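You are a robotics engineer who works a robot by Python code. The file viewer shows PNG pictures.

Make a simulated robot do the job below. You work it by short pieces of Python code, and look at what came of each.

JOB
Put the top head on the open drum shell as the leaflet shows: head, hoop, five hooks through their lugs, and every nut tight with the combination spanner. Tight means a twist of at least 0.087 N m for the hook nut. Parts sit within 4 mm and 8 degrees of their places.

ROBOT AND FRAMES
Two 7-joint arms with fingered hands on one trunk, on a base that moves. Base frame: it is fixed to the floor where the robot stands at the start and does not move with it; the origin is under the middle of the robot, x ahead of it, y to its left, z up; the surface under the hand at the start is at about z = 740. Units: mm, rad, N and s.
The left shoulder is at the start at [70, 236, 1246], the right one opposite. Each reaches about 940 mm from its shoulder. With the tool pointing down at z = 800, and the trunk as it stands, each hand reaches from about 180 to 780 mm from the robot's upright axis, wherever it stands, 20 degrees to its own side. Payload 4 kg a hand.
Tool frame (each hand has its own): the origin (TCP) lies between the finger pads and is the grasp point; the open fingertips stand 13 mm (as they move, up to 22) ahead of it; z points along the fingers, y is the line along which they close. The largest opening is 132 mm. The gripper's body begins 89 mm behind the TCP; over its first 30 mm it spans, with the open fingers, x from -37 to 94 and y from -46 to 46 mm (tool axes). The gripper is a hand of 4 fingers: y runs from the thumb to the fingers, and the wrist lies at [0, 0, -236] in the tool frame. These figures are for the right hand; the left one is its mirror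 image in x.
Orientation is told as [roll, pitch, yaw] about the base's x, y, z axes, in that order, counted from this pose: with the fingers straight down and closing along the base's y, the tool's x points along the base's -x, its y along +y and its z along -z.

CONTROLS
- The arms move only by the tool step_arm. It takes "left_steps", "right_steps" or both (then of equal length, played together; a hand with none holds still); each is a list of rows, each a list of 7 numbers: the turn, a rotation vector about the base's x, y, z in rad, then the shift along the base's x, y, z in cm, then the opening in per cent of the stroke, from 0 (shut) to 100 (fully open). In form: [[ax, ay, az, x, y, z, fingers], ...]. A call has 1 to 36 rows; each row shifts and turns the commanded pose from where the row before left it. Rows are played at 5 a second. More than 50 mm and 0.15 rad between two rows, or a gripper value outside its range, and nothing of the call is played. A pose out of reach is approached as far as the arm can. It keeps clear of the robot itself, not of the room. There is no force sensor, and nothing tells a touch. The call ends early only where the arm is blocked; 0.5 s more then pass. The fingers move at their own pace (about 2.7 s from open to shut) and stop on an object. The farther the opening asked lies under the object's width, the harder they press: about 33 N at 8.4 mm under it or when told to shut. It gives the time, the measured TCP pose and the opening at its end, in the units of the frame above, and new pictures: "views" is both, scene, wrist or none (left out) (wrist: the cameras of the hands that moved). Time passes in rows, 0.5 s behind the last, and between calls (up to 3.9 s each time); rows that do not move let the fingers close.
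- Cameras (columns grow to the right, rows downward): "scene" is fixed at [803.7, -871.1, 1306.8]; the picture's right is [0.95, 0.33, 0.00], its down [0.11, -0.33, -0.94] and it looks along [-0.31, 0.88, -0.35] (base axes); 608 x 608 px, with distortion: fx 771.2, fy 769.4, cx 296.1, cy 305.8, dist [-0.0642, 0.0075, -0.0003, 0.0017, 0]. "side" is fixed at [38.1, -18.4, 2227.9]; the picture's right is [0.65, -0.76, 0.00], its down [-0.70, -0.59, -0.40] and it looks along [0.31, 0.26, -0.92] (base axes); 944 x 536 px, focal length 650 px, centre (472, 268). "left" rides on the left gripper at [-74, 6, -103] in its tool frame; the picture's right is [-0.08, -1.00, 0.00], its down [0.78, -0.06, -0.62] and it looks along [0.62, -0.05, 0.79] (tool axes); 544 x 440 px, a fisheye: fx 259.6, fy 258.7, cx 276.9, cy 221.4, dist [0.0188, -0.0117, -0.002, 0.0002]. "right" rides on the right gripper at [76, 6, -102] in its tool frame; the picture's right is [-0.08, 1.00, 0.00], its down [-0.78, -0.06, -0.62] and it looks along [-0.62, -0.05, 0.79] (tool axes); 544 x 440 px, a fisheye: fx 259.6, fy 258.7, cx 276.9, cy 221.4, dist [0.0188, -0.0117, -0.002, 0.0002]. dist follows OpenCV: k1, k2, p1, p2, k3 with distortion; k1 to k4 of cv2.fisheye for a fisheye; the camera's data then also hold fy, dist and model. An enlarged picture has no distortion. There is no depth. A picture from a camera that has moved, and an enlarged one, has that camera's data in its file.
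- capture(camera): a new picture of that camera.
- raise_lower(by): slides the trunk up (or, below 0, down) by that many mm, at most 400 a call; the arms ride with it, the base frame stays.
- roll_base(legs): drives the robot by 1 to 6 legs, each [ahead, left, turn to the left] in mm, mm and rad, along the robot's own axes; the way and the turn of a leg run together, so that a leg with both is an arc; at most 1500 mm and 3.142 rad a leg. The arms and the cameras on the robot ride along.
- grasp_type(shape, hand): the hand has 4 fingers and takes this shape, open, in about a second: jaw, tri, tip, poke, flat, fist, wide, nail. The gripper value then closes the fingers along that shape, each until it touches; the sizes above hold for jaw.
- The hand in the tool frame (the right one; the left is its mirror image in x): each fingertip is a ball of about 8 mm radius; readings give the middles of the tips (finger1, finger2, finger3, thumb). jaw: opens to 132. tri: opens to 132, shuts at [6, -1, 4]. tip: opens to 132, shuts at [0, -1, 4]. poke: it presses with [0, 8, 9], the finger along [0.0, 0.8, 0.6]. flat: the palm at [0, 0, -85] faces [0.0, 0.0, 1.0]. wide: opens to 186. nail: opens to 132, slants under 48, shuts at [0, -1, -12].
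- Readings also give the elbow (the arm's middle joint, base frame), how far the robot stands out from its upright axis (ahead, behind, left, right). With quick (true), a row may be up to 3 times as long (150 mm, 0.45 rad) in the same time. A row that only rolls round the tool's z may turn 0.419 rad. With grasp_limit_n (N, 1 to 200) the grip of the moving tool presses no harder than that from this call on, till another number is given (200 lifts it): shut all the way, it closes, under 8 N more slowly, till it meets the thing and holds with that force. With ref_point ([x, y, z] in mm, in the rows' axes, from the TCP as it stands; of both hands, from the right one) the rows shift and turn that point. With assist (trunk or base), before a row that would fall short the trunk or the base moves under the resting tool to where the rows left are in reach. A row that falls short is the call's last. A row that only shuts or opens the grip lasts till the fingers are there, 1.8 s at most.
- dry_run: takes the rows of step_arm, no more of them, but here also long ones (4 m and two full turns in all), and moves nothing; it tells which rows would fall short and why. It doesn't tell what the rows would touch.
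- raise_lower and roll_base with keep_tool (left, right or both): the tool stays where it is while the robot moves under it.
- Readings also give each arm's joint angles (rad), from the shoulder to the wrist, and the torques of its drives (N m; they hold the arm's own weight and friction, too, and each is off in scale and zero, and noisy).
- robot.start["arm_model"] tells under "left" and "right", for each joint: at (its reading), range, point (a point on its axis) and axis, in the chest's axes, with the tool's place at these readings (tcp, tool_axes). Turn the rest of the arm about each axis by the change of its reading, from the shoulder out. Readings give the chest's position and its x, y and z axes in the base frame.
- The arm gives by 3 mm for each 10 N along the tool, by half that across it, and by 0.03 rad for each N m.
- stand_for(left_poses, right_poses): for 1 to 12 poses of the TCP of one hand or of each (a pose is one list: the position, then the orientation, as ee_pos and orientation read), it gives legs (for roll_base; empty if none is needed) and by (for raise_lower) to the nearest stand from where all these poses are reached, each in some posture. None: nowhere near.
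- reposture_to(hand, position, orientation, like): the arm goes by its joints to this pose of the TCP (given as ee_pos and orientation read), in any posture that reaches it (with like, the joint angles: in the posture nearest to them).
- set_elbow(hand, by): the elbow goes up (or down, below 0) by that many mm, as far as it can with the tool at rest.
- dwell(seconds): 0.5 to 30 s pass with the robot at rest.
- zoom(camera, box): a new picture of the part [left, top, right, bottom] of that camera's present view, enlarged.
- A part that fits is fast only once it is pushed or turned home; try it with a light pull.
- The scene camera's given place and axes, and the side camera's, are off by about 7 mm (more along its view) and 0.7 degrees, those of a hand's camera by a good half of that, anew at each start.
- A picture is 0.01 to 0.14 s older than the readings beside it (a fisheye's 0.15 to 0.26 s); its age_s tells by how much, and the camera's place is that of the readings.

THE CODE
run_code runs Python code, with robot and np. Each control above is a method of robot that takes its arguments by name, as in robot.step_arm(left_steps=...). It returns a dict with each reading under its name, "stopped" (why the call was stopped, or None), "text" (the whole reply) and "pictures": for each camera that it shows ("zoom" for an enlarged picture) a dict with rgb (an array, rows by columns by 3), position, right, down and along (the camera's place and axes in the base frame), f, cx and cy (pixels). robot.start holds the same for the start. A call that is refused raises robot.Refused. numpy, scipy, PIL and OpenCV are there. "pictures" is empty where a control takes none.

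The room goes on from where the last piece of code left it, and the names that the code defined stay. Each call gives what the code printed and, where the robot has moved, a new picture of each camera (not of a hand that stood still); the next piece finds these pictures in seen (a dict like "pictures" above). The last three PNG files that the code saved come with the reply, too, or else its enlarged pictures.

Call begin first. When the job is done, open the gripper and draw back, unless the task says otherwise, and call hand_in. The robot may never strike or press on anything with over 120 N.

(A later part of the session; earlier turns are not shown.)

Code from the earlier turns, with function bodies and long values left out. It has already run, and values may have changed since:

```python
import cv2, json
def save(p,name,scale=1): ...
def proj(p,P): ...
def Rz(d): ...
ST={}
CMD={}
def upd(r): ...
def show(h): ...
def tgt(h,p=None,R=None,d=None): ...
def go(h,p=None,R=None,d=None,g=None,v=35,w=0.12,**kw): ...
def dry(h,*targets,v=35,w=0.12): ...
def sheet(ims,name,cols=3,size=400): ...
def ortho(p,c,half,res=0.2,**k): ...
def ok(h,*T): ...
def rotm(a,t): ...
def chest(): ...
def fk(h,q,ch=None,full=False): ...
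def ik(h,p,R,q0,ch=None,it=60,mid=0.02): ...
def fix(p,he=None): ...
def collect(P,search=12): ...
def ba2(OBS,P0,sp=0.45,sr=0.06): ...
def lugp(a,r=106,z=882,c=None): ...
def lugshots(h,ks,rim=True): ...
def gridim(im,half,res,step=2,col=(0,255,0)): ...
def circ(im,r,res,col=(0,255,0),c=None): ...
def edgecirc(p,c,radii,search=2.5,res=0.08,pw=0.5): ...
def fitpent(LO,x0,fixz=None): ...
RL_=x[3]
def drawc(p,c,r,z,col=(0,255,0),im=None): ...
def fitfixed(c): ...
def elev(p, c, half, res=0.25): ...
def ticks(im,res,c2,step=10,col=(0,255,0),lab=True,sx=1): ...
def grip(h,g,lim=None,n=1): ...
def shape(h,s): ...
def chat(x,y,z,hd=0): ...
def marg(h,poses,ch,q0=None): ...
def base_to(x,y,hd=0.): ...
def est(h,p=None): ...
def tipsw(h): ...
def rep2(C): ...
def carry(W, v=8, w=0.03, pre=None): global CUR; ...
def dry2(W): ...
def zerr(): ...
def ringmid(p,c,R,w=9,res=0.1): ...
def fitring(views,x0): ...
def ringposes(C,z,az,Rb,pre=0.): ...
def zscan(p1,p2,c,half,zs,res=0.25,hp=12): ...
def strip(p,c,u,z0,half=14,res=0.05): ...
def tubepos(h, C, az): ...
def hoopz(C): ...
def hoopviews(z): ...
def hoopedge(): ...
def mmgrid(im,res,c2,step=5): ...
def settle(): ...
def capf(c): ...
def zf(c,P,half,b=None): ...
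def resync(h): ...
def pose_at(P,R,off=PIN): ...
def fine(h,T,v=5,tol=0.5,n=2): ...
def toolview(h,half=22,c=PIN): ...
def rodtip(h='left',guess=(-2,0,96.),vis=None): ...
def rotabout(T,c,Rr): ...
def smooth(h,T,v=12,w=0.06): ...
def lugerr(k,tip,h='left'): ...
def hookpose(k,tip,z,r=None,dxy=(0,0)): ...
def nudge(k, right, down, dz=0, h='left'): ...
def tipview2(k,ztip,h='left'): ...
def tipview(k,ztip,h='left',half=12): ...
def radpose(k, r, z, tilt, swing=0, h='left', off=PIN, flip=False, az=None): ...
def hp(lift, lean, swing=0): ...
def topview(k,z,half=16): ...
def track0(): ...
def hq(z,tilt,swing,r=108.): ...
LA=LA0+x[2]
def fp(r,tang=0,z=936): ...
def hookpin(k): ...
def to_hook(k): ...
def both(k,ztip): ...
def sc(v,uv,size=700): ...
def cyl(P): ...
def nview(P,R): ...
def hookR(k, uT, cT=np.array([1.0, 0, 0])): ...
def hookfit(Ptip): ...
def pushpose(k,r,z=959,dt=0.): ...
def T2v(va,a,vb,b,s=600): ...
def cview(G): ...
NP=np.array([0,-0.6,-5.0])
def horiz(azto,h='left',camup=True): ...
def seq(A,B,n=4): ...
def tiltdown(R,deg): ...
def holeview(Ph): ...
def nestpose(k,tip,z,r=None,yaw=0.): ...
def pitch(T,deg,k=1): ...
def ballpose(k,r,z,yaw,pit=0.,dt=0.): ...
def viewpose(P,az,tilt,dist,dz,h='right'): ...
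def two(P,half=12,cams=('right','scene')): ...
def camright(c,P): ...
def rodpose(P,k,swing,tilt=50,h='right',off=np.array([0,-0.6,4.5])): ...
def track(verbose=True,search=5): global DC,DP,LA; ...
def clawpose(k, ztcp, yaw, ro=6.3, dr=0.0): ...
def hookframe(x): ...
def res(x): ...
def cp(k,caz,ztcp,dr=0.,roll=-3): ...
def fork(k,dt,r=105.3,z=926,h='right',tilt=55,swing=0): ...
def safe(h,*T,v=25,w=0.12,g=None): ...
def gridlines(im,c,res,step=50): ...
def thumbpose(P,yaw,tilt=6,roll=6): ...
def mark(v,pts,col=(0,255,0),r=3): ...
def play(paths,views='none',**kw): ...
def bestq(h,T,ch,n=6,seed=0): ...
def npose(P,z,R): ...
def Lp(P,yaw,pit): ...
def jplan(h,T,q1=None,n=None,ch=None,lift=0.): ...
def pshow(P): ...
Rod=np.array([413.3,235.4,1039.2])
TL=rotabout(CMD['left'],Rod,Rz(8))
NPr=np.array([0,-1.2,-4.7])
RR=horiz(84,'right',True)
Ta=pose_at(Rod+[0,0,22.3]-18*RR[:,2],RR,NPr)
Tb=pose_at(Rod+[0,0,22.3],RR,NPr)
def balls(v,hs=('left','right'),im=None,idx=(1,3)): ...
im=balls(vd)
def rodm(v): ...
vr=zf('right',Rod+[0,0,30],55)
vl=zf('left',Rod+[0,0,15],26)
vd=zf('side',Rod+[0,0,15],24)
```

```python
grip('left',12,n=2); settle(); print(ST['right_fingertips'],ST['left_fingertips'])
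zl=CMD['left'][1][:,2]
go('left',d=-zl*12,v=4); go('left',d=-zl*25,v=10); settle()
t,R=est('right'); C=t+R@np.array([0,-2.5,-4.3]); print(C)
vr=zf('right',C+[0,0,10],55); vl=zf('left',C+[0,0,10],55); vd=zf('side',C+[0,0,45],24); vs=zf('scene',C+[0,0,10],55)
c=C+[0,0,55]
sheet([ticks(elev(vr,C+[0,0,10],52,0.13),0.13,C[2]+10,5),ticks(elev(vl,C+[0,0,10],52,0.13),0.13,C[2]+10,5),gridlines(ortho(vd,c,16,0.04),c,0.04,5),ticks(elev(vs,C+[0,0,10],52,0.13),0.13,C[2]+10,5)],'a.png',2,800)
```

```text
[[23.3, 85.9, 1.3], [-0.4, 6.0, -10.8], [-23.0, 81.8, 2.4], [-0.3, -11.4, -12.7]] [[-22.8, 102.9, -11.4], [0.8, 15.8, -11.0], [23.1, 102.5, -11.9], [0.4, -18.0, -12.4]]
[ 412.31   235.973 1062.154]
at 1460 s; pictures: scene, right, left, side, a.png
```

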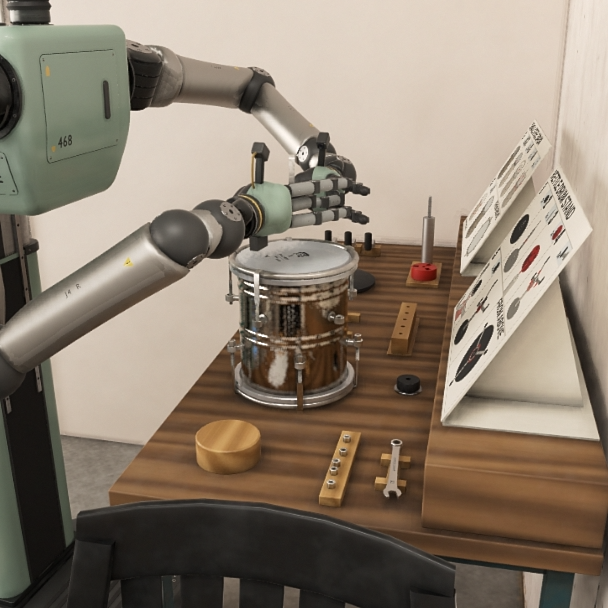

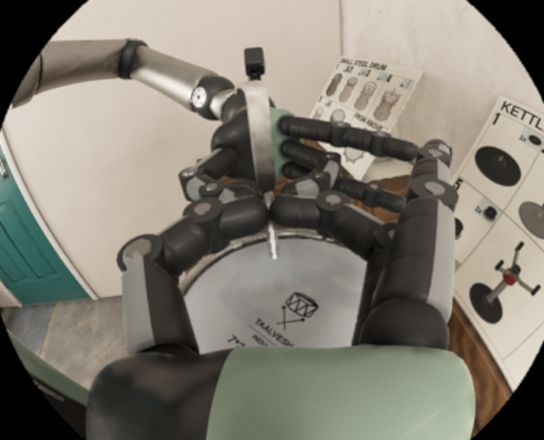

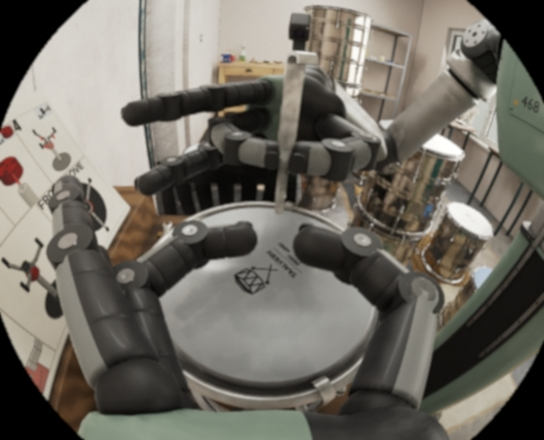

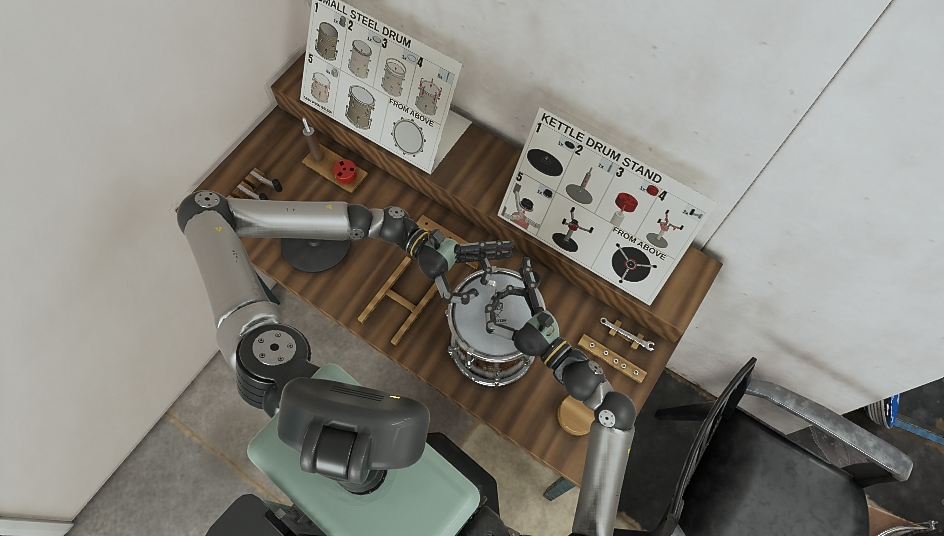

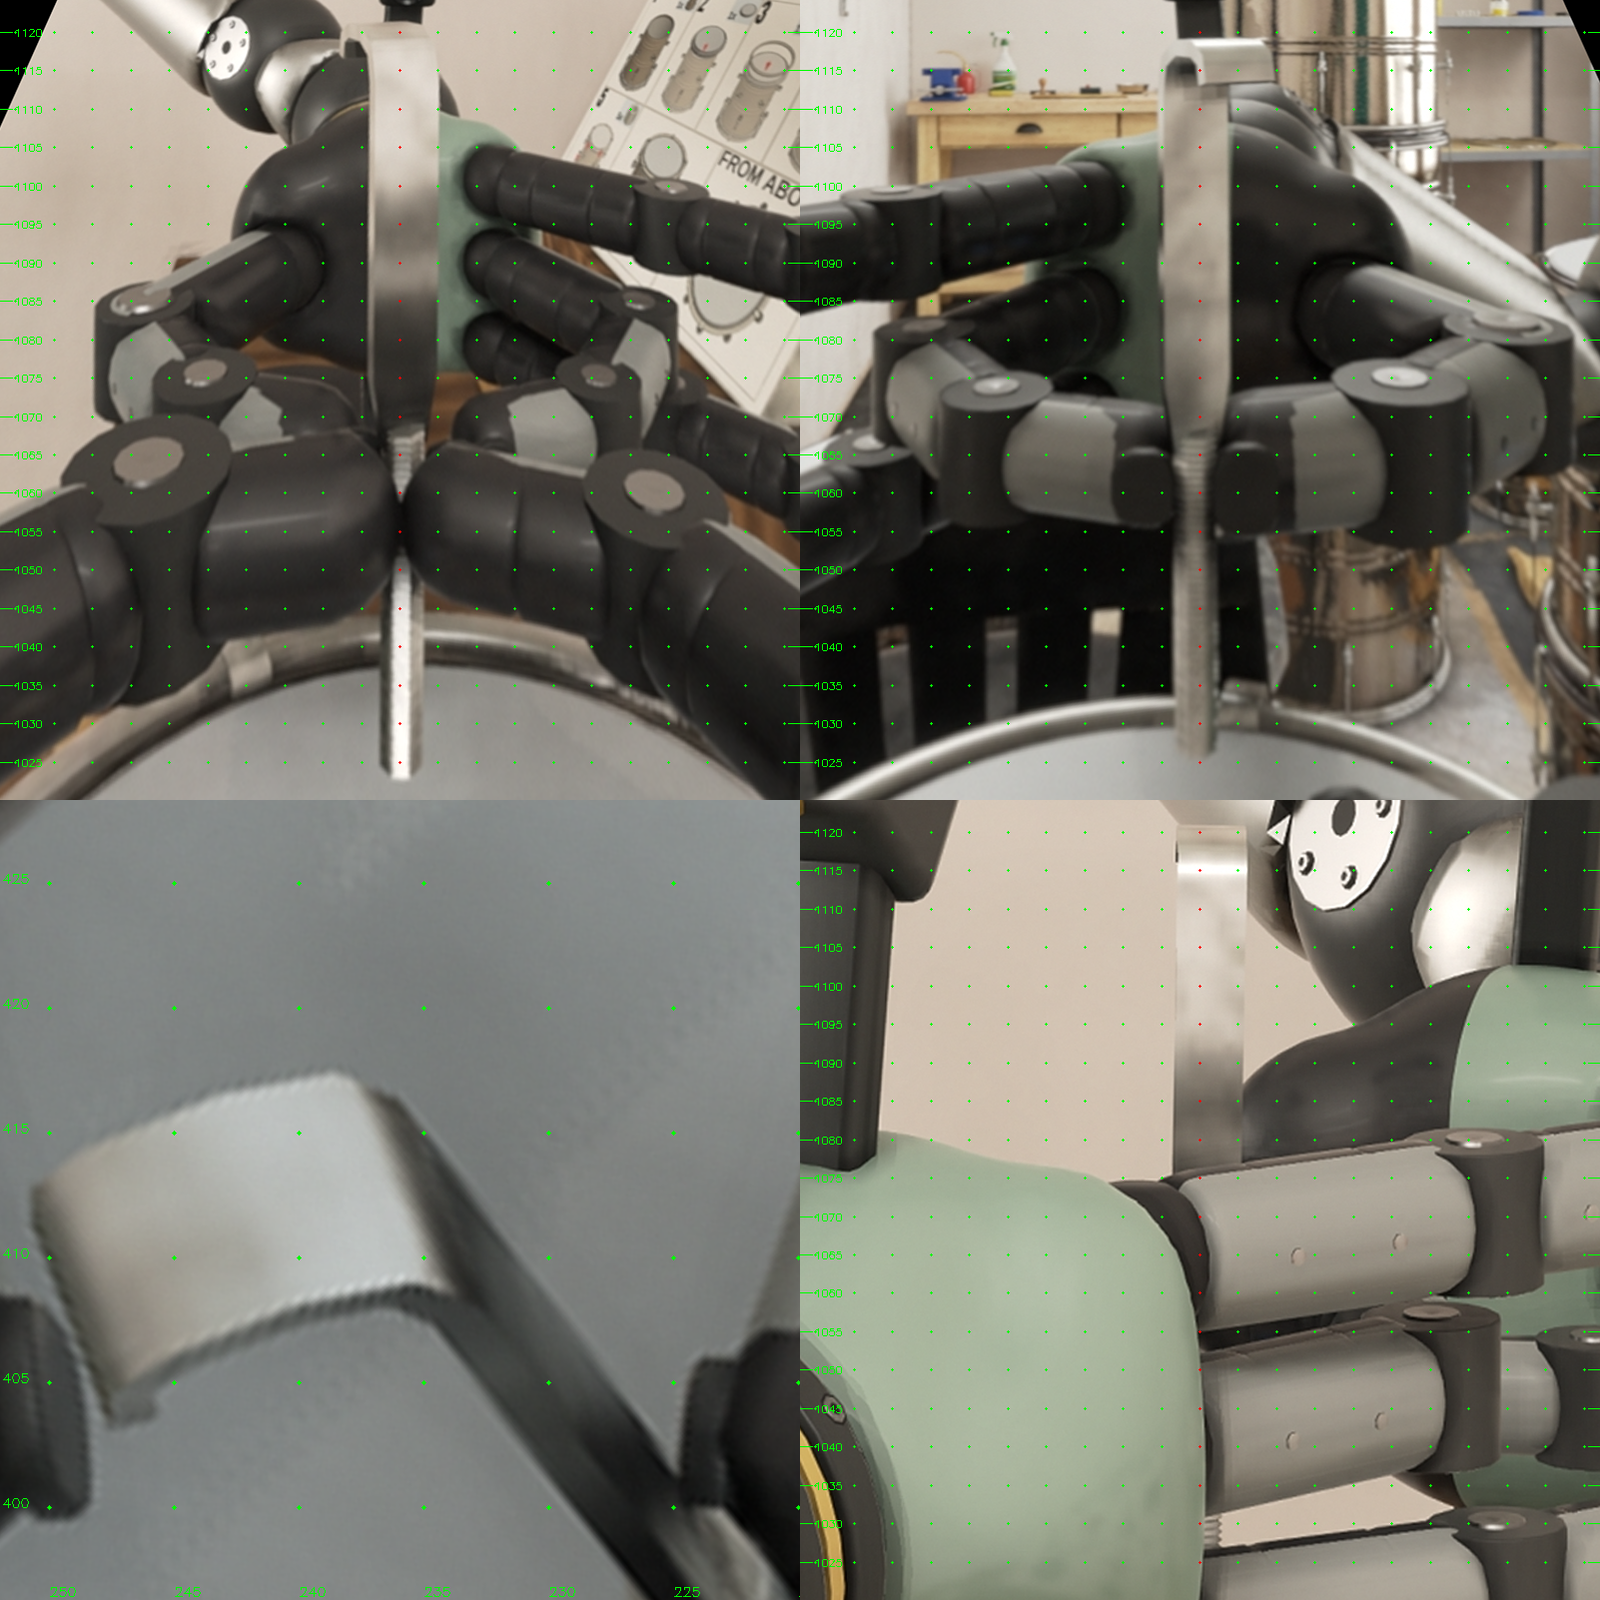

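```python
safe('left',tgt('left',d=-zl*45+[0,0,0]),v=15)
CG=np.array([0,-2.5,-4.3])
safe('right',pose_at([440,205,1062],horiz(105,'right',True),CG),pose_at([455,190,1062],horiz(124,'right',True),CG),v=10,w=0.06)
Cn=np.array([455,190,1062.])
aL=245; TL=pose_at(Cn-(Rz(aL)@np.array([85.,0,0]))+[0,0,0],horiz(aL,'left',True),NP)
print(ok('left',TL))
```

```text
True
at 1465 s; pictures: scene, right, left, side
```

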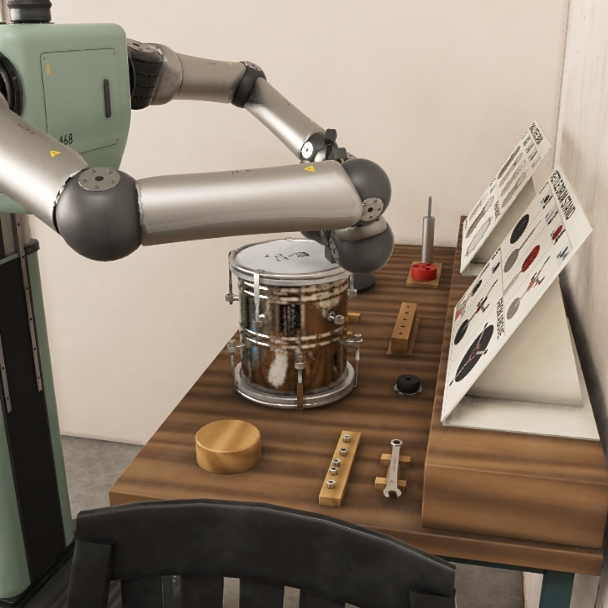

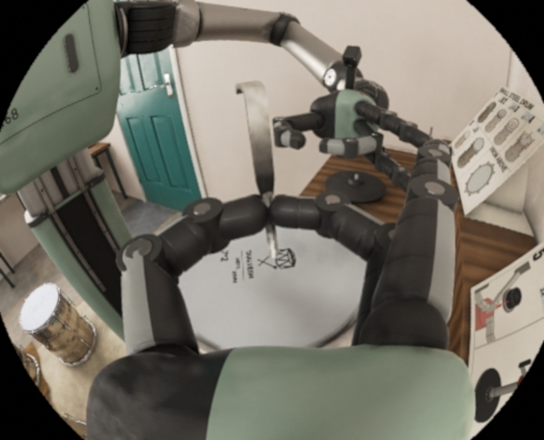

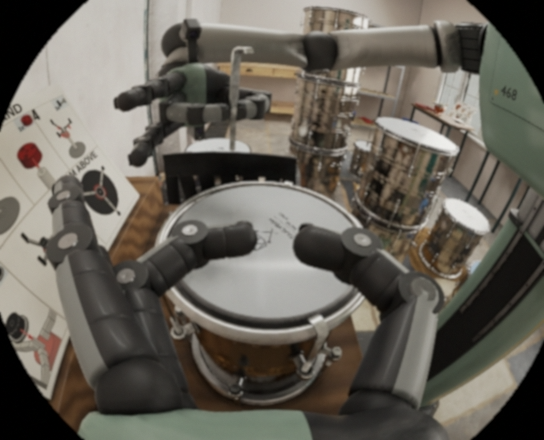

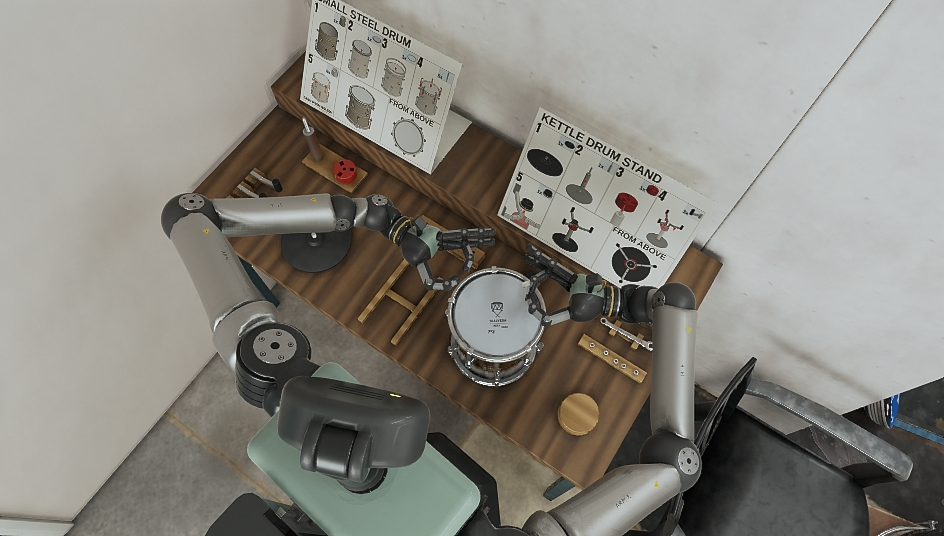

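```python
safe('left',pose_at([510,335,1040],horiz(262,'left',True),NP),v=15)
settle(); t,R=est('right'); C=t+R@CG; print(C)
vr=zf('right',C+[0,0,10],55); vl=zf('left',C+[0,0,10],55)
print('left cam',vl['position'],'right dir',camright('left',C))
sheet([ticks(elev(vr,C+[0,0,10],52,0.13),0.13,C[2]+10,5),ticks(elev(vl,C+[0,0,10],52,0.13),0.13,C[2]+10,5)],'a.png',2,800)
q=np.array(ST['right_joint angles']); print(q); print(fk('right',q,None,True)[2].round(0))
for z in [960,908]:
    T=pose_at(lugp(LA[2],RL_,z),horiz(124,'right',True),CG); q,e,m=ik('right',*T,q); print(q.round(2),e,m); print(fk('right',q,None,True)[2].round(0))
print(dry('right',pose_at(lugp(LA[2],RL_+25,1062),horiz(124,'right',True),CG),pose_at(lugp(LA[2],RL_+25,945),horiz(124,'right',True),CG),T))
```

```text
[ 454.915  188.52  1062.201]
left cam [ 530.411  424.77  1118.804] right dir [-0.953  0.304  0.   ]
[ 1.199  0.41  -1.161  1.161 -1.395  1.15   1.812]
[[  36.   -6. 1229.]
 [  36.  -79. 1229.]
 [ 125. -120. 1194.]
 [ 347. -191. 1120.]
 [ 586.  -41. 1132.]
 [ 583.   -5. 1062.]
 [ 552.   41. 1063.]]
[ 1.32  0.25 -1.84  0.77 -0.64  1.64  2.1 ] 5.53041236720091e-13 0.36718706017961633
[[  36.   -6. 1229.]
 [  36.  -79. 1229.]
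 [ 133. -105. 1204.]
 [ 367. -137. 1135.]
 [ 605.  -32. 1028.]
 [ 641.  -15.  960.]
 [ 610.   31.  960.]]
[ 1.22  0.17 -1.91  0.59 -0.41  1.72  2.22] 3.932639045143084e-13 0.29138123851648223
[[  36.   -6. 1229.]
 [  36.  -79. 1229.]
 [ 132.  -97. 1194.]
 [ 359. -109. 1101.]
 [ 596.  -31.  970.]
 [ 641.  -15.  908.]
 [ 610.   31.  908.]]
every row is in reach
right fingertips at the last pose, as now bent (base frame): [[579.0, 229.0, 931.0], [519.0, 174.0, 908.0], [576.0, 227.0, 885.0], [506.0, 164.0, 908.0]]
at 1467 s; pictures: scene, right, left, side, a.png
```

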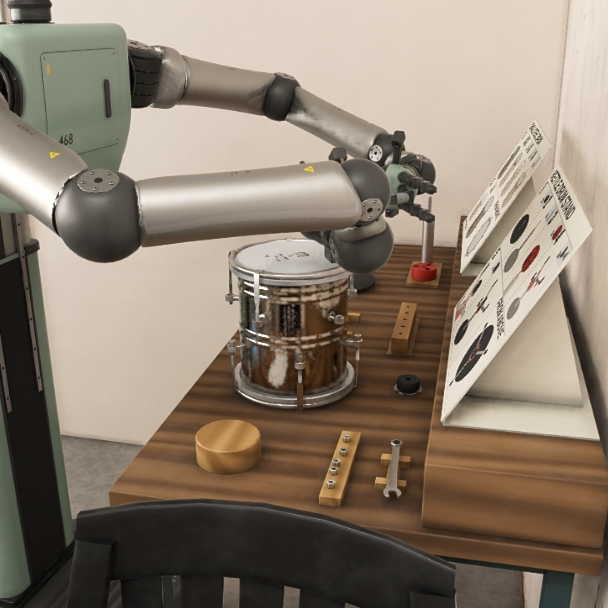

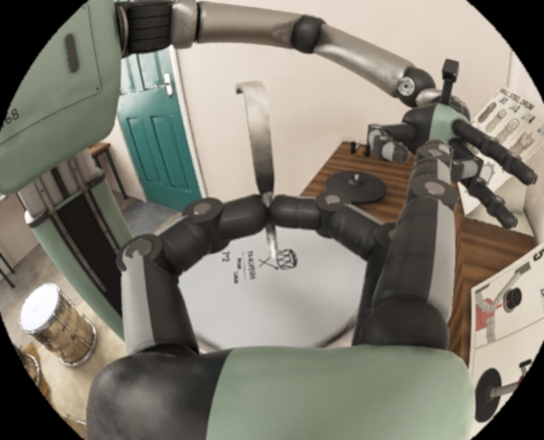

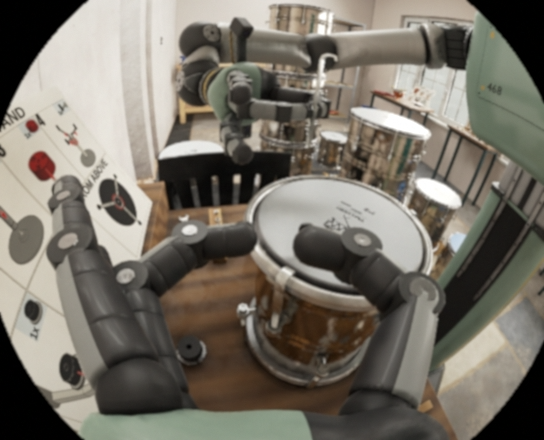

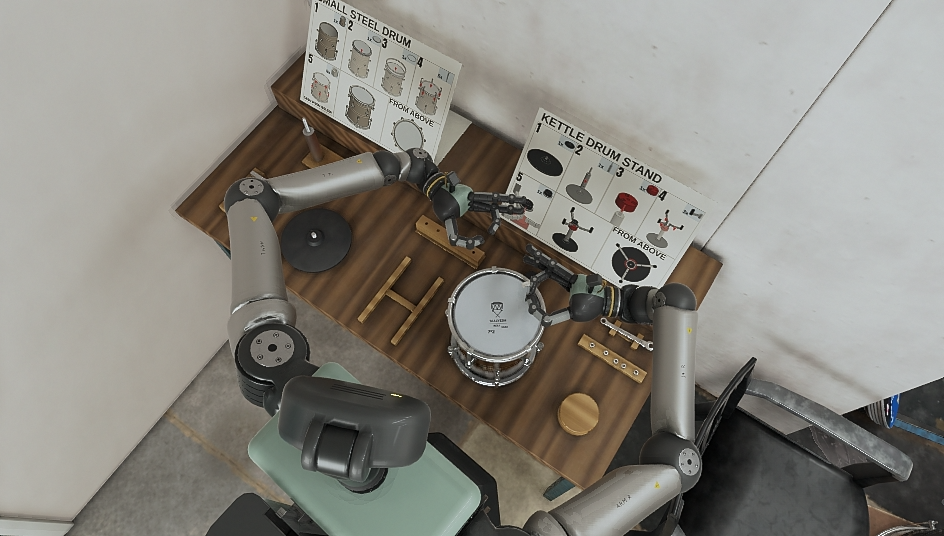

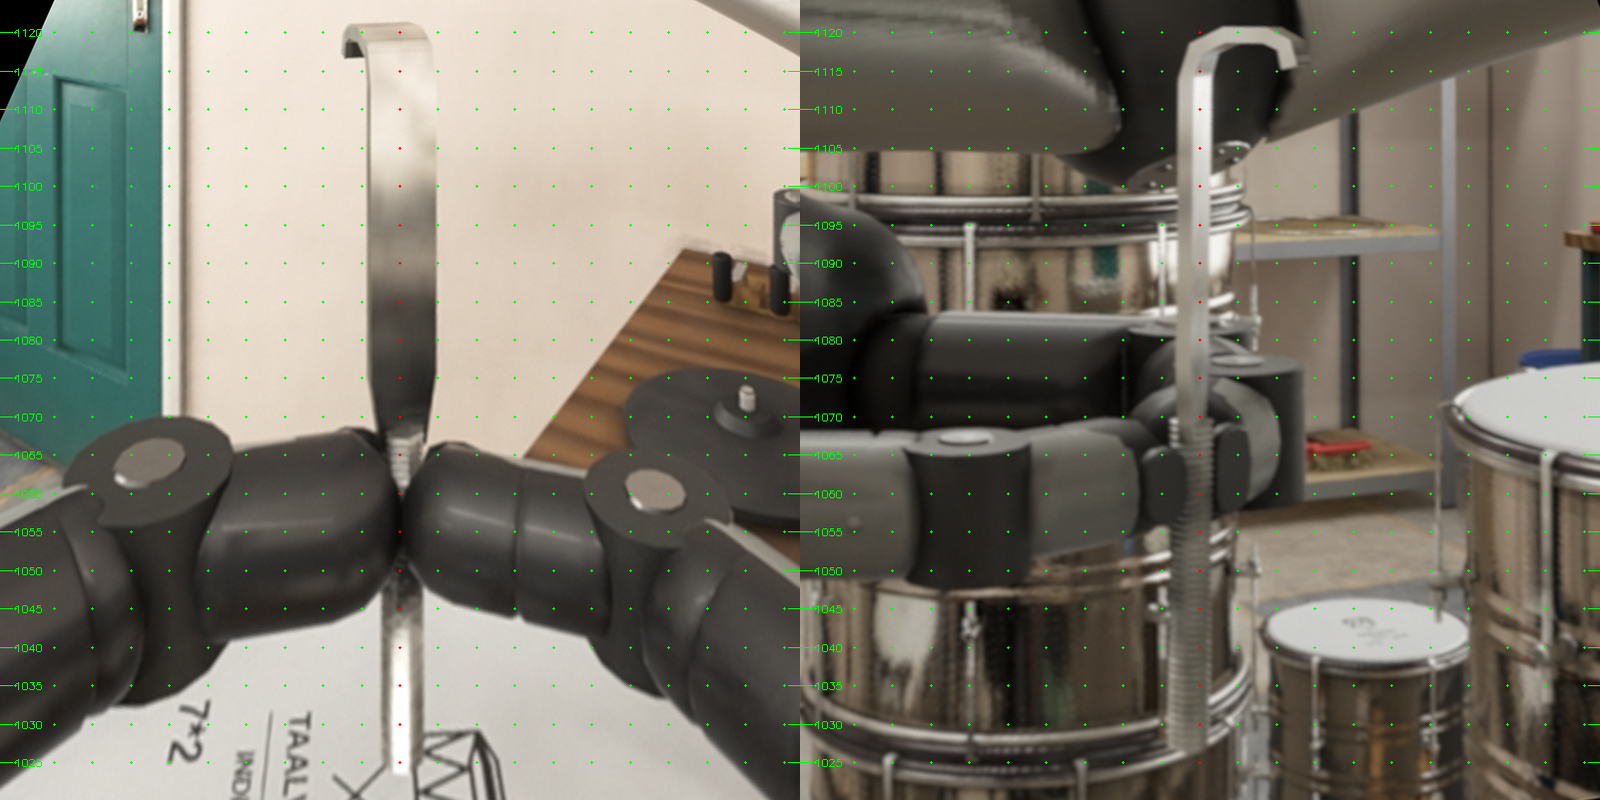

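```python
r=upd(robot.raise_lower(by=-70,keep_tool='both')); print(r['stopped'],ST['chest position']); resync('left'); resync('right')
TIP=np.array([-35.5,-2.3,-5.3]); RI=horiz(124.5,'right',True)
def hk(r,ztip,dt=0.): return pose_at(lugp(LA[2],r,ztip)+dt*(Rz(LA[2])@np.array([0,1.,0])),RI,TIP)
safe('right',hk(RL_+28,1026),hk(RL_+28,905),v=15)
safe('left',pose_at([560,275,1035],horiz(243,'left',True),NP),v=15)
safe('right',hk(RL_+10,900),v=6)
show('right'); show('left')
L=lugp(LA[2],RL_,889.8)
vr=zf('right',L+[0,0,5],22); vl=zf('left',L+[0,0,5],22); vl2=zf('left',L+[0,0,50],70)
q,s=edgecirc(vr,L,[5.25,7.95],search=3); q2,s2=edgecirc(vl,L,[5.25,7.95],search=3); print(q-L,s,q2-L,s2)
t,R=est('right'); tp=t+R@TIP; print('tip',tp,cyl(tp))
sheet([mark(vr,[L,tp]),mark(vl,[L,tp]),vl2],'a.png',3,650)
```

```text
None [-31.4, 159.3, 1159.8]
right pos [515.9 175.3 934.9] ori [ -6.99   89.954 -62.624] w 0.1 err [-0.752 -1.729 -0.6  ] [-0.04  -0.021 -0.134] q [ 1.405  0.274 -1.817  0.808 -0.838  1.655  1.977]
left pos [ 559.6  270.3 1034.1] ori [163.751 -89.954  79.355] w 16.6 err [ 1.335  0.027 -0.9  ] [-0.045  0.008  0.106] q [ 1.482  0.648 -1.717  1.025 -0.251  1.662  2.677]
[-0.68  0.68  0.  ] 4.8917278879875425 [0.6  2.44 0.  ] 4.135662352711121
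tip [517.493 169.979 900.096] [117.159 329.777 900.096]
at 1477 s; pictures: scene, right, left, side, a.png
```

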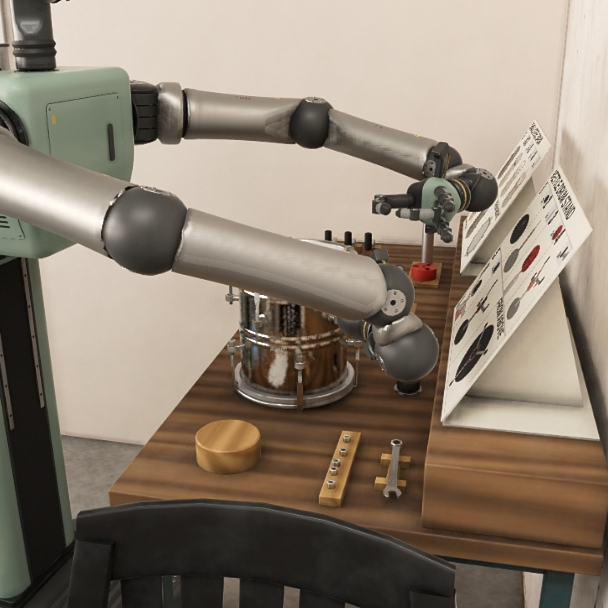

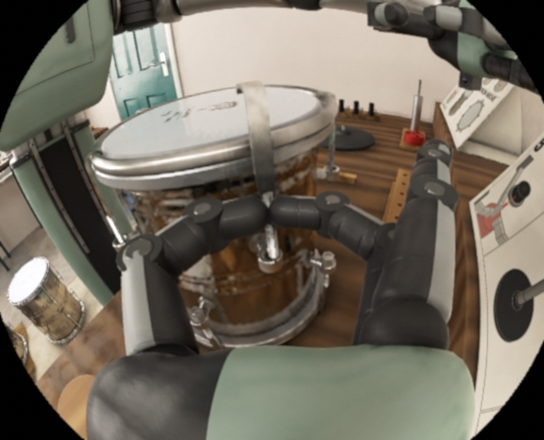

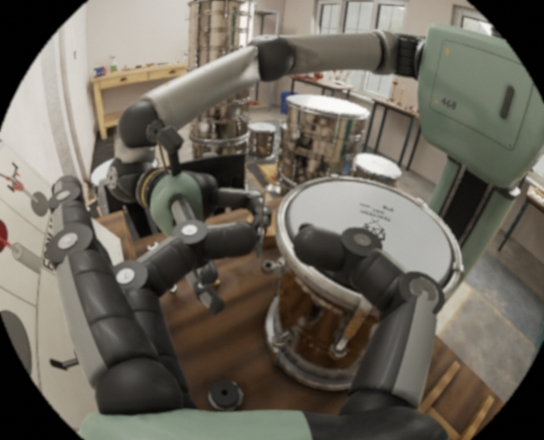

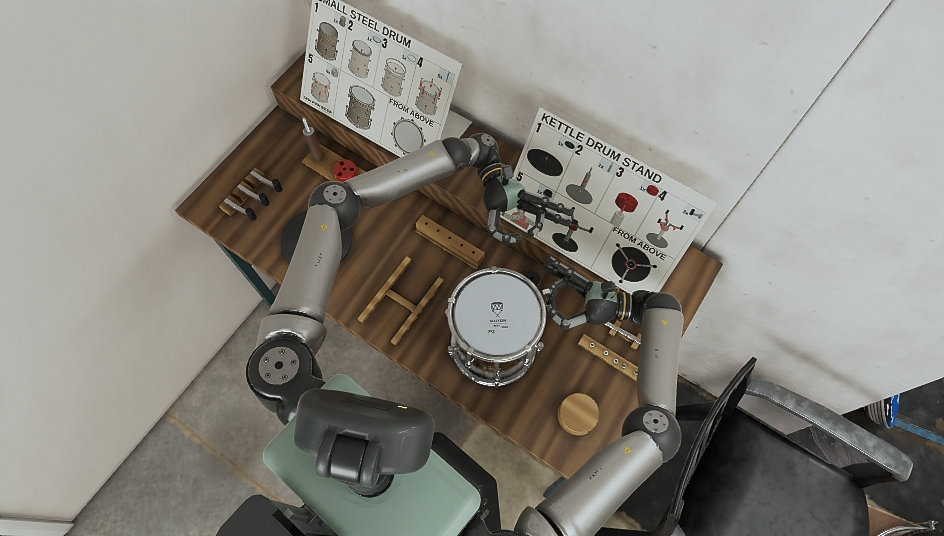

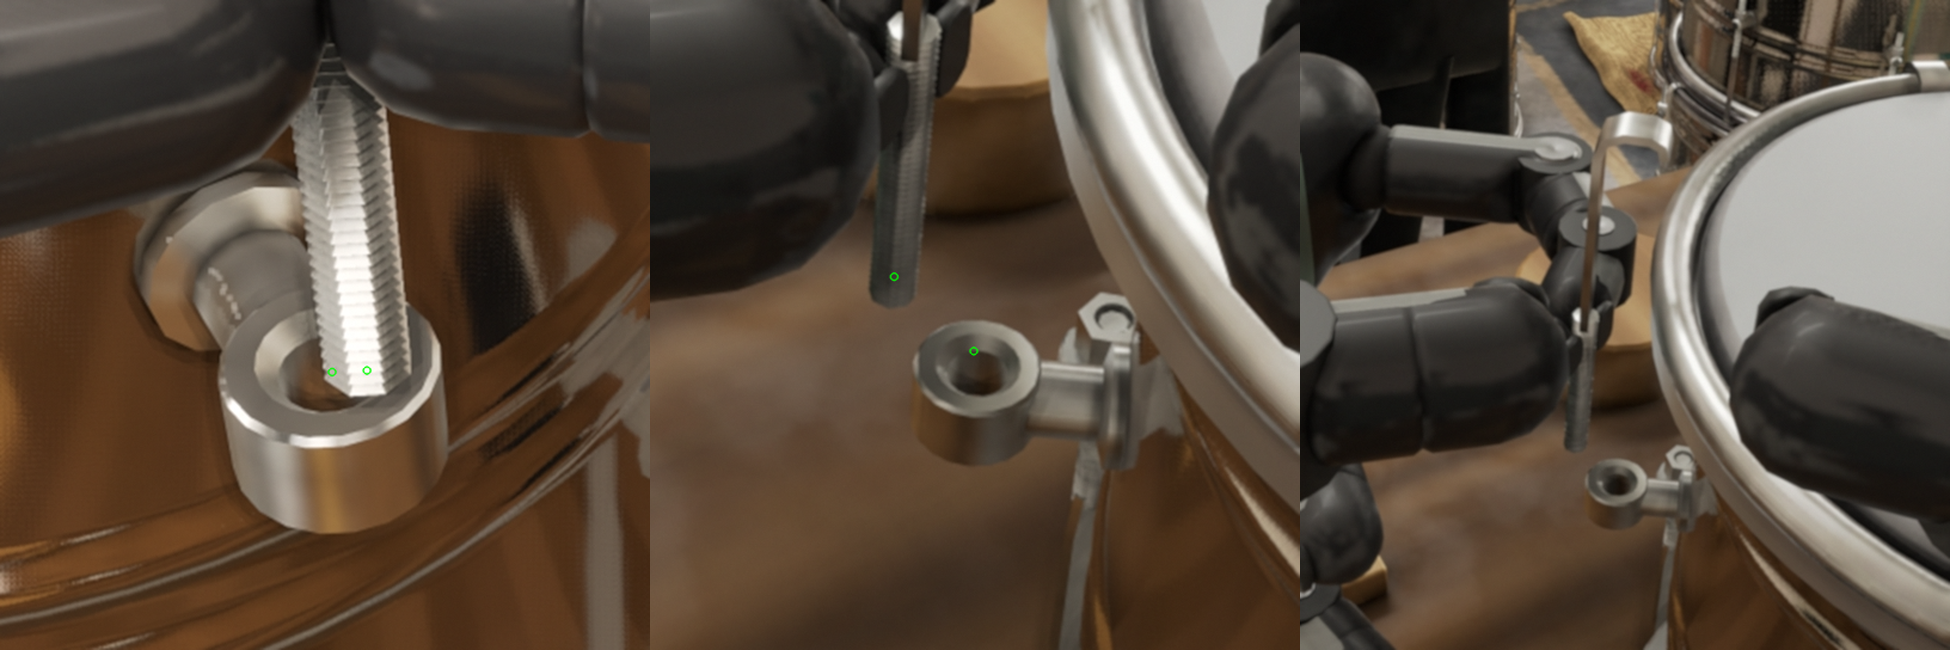

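```python
go('right',*hk(RL_-0.6,900),v=4); print(fine('right',hk(RL_-0.6,893),v=3))
vr=zf('right',L+[0,0,5],18); vl=zf('left',L+[0,0,5],18); vl2=zf('left',L+[0,0,50],70)
t,R=est('right'); tp=t+R@TIP; print('tip',tp,cyl(tp))
sheet([mark(vr,[L,tp]),mark(vl,[L,tp]),vl2],'a.png',3,650)
```

```text
[-0.54   0.109  0.82 ]
tip [507.961 176.784 893.805] [105.503 330.364 893.805]
at 1481 s; pictures: scene, right, side, a.png
```

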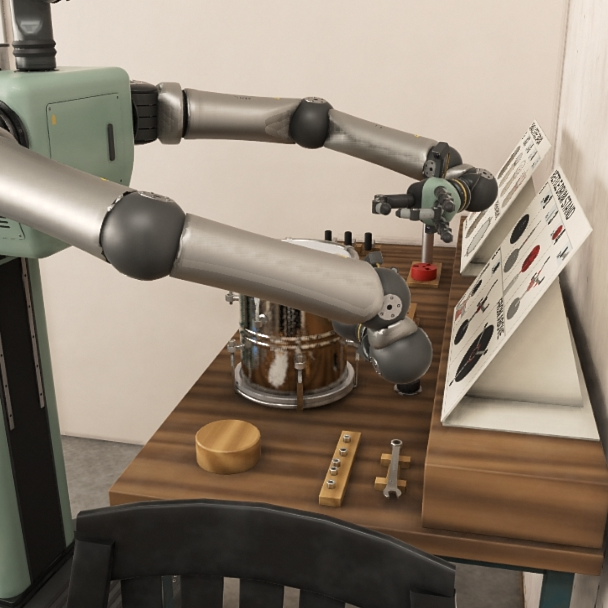

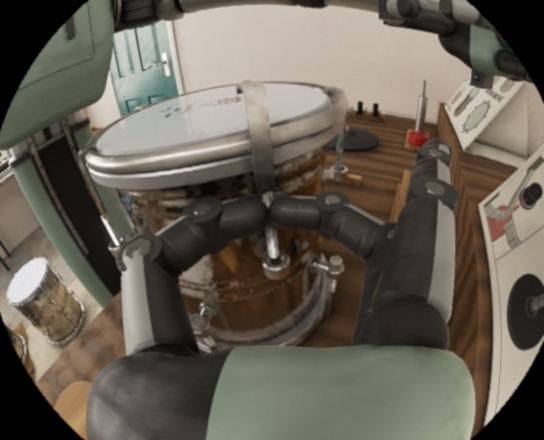

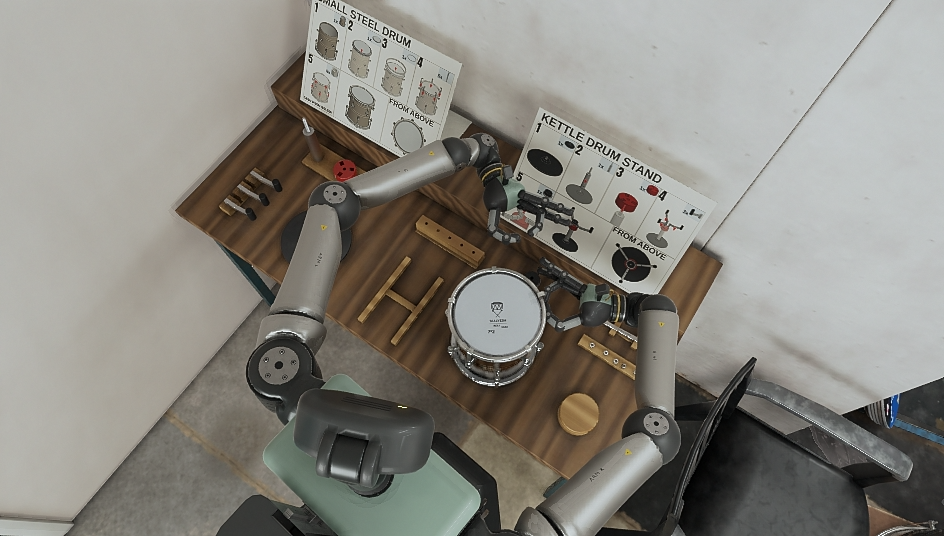

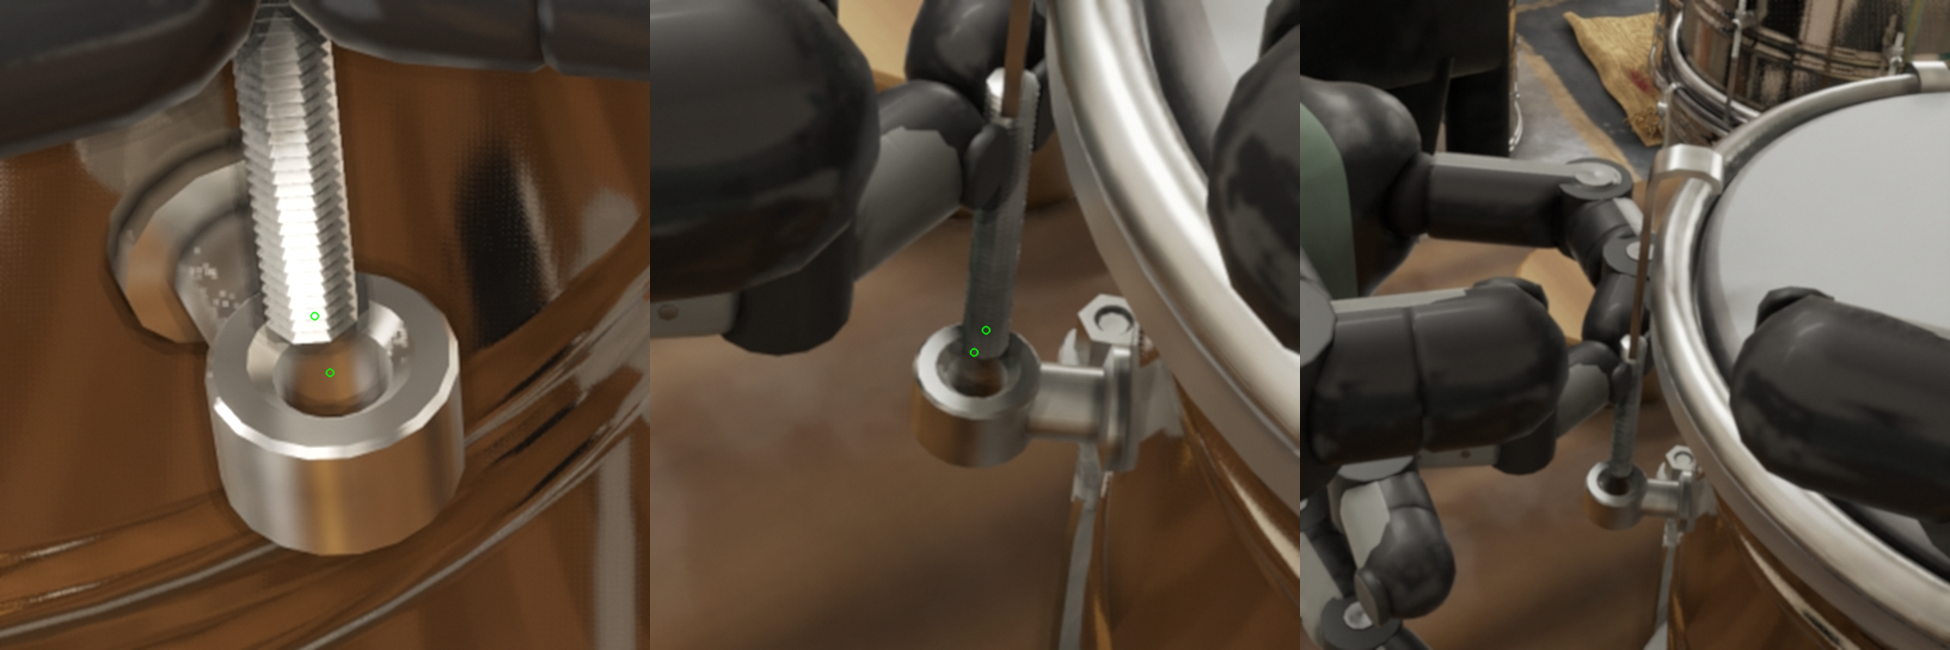

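```python
u2=Rz(LA[2])@np.array([1.,0,0]); w2=Rz(LA[2])@np.array([0,1.,0])
go('right',d=u2*0.9+w2*0.2,v=2); go('right',d=[0,0,-8],v=2.5); settle()
a1=zf('right',L+[0,0,5],18); a2=zf('left',L+[0,0,5],18); print(ST['right_fingertips'])
t,R=est('right'); tp=t+R@TIP; print('tip',cyl(tp))
go('right',d=[0,0,-8],v=2.5); settle()
t,R=est('right'); tp=t+R@TIP; print('tip',cyl(tp)); print(ST['right_fingertips'])
sheet([a1,a2,zf('right',L+[0,0,5],18),zf('left',L+[0,0,5],18),zf('right',L+[0,0,72],18),zf('left',L+[0,0,72],18)],'a.png',3,600)
```

```text
[[23.3, 85.9, 1.3], [-0.4, 6.0, -10.8], [-23.3, 82.0, 1.6], [-0.3, -11.4, -12.7]]
tip [105.906 330.363 884.497]
tip [106.404 330.341 876.705]
[[23.3, 85.9, 1.3], [-0.4, 6.0, -10.8], [-23.3, 82.0, 1.6], [-0.3, -11.4, -12.7]]
at 1485 s; pictures: scene, right, side, a.png
```

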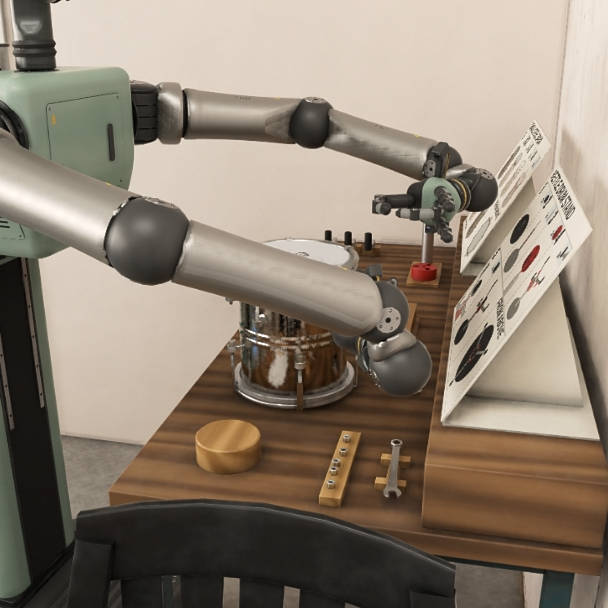

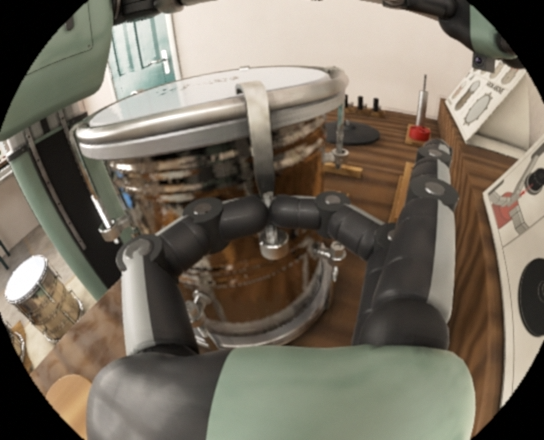

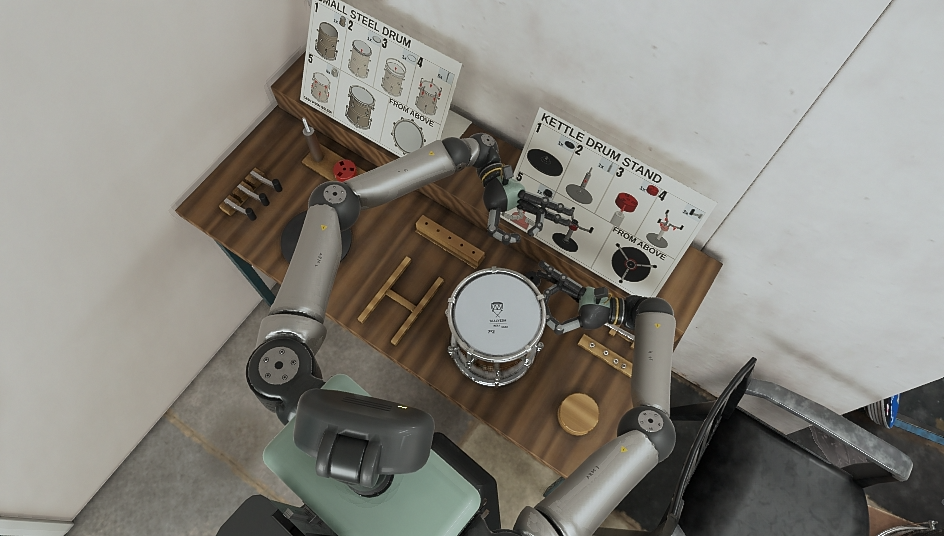

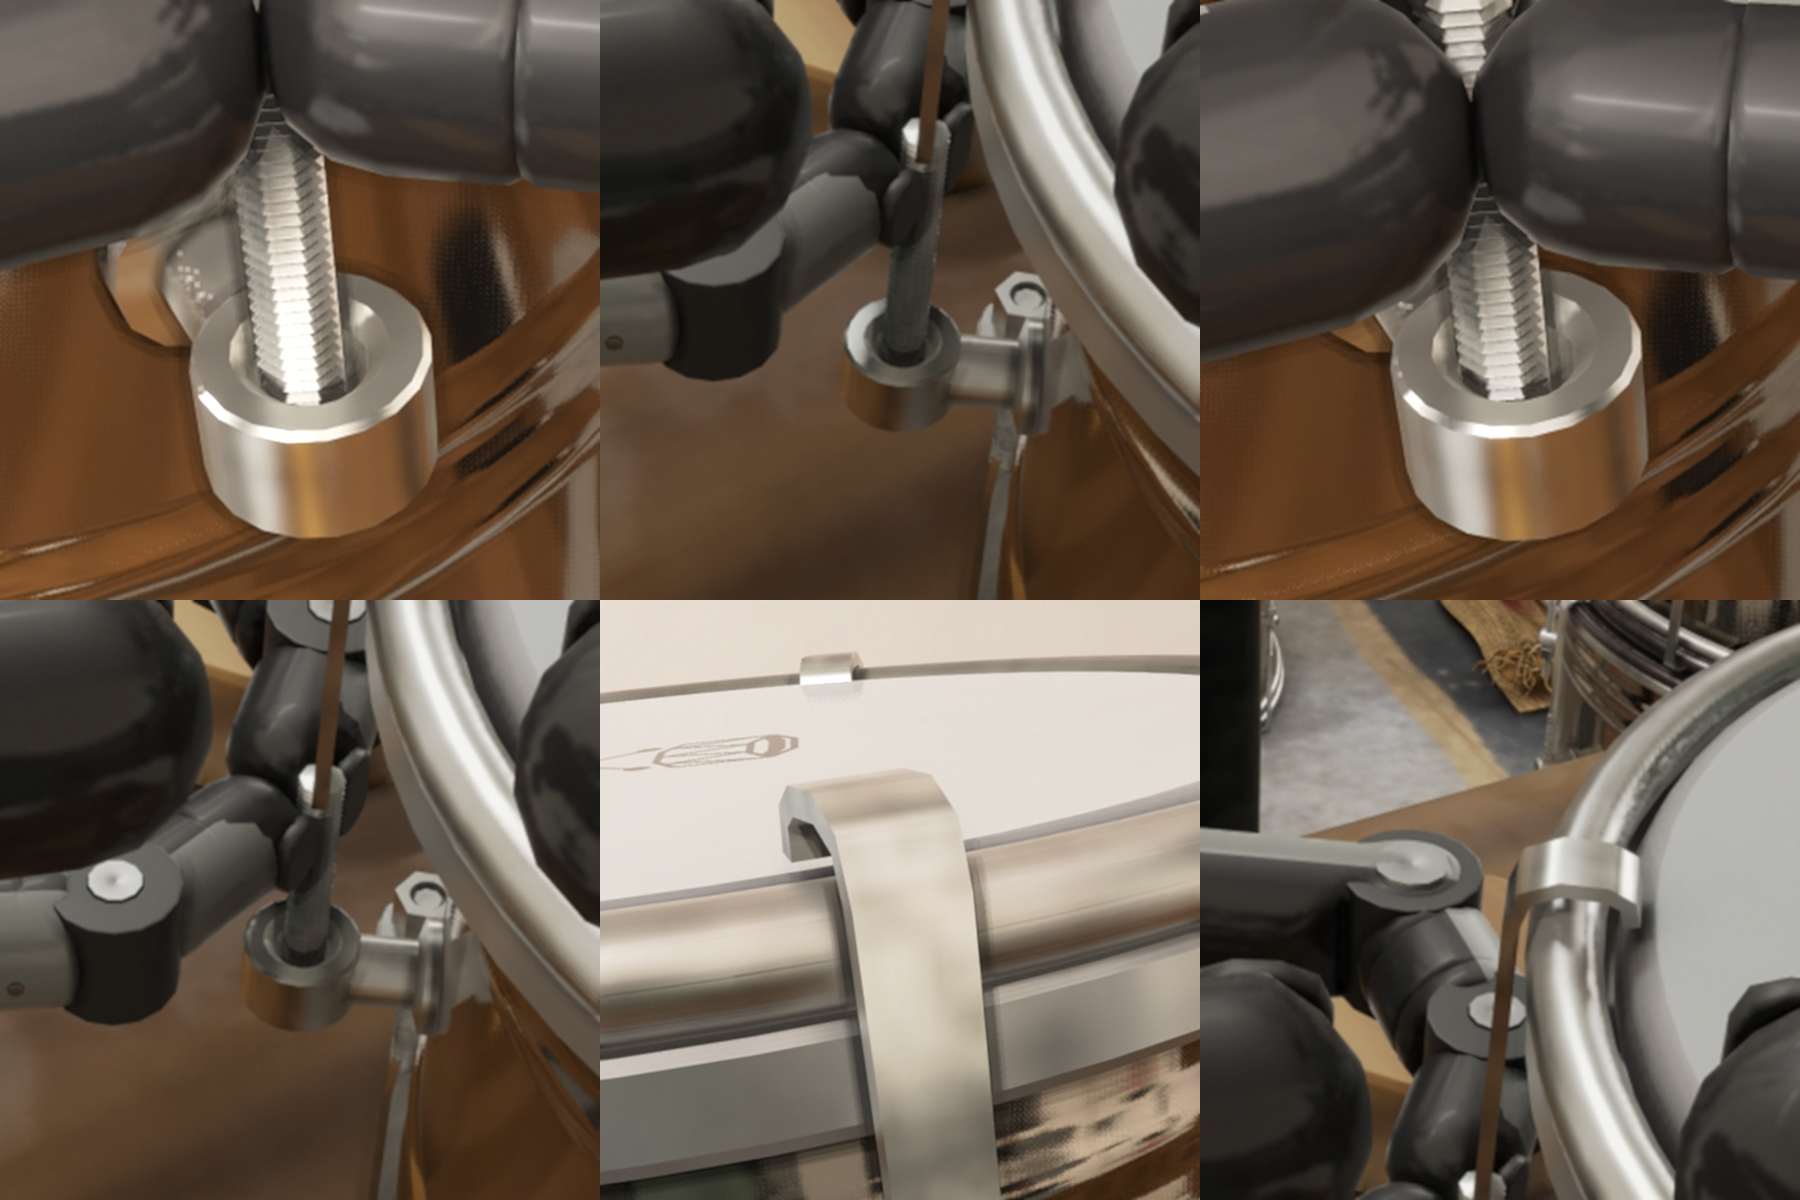

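```python
go('right',d=[0,0,-3.8],v=1.5); settle()
t,R=est('right'); print('tip',cyl(t+R@TIP))
b1=zf('left',L+[0,0,72],18); b2=zf('right',L+[0,0,72],18)
grip('right',10,n=2); settle(); print(ST['right_fingertips'])
b3=zf('left',L+[0,0,72],18)
go('right',d=-RI[:,2]*12,v=4); go('right',d=-RI[:,2]*8+[0,0,-10],v=8)
sheet([b1,b2,b3,zf('left',L+[0,0,35],60),zf('right',L+[0,0,30],60),zf('right',L+[0,0,72],18)],'a.png',3,600)
```

```text
tip [107.109 330.2   873.151]
[[23.2, 101.4, -12.2], [0.1, 14.8, -10.6], [-23.7, 99.2, -8.6], [0.0, -15.1, -11.5]]
at 1490 s; pictures: scene, right, side, a.png
```

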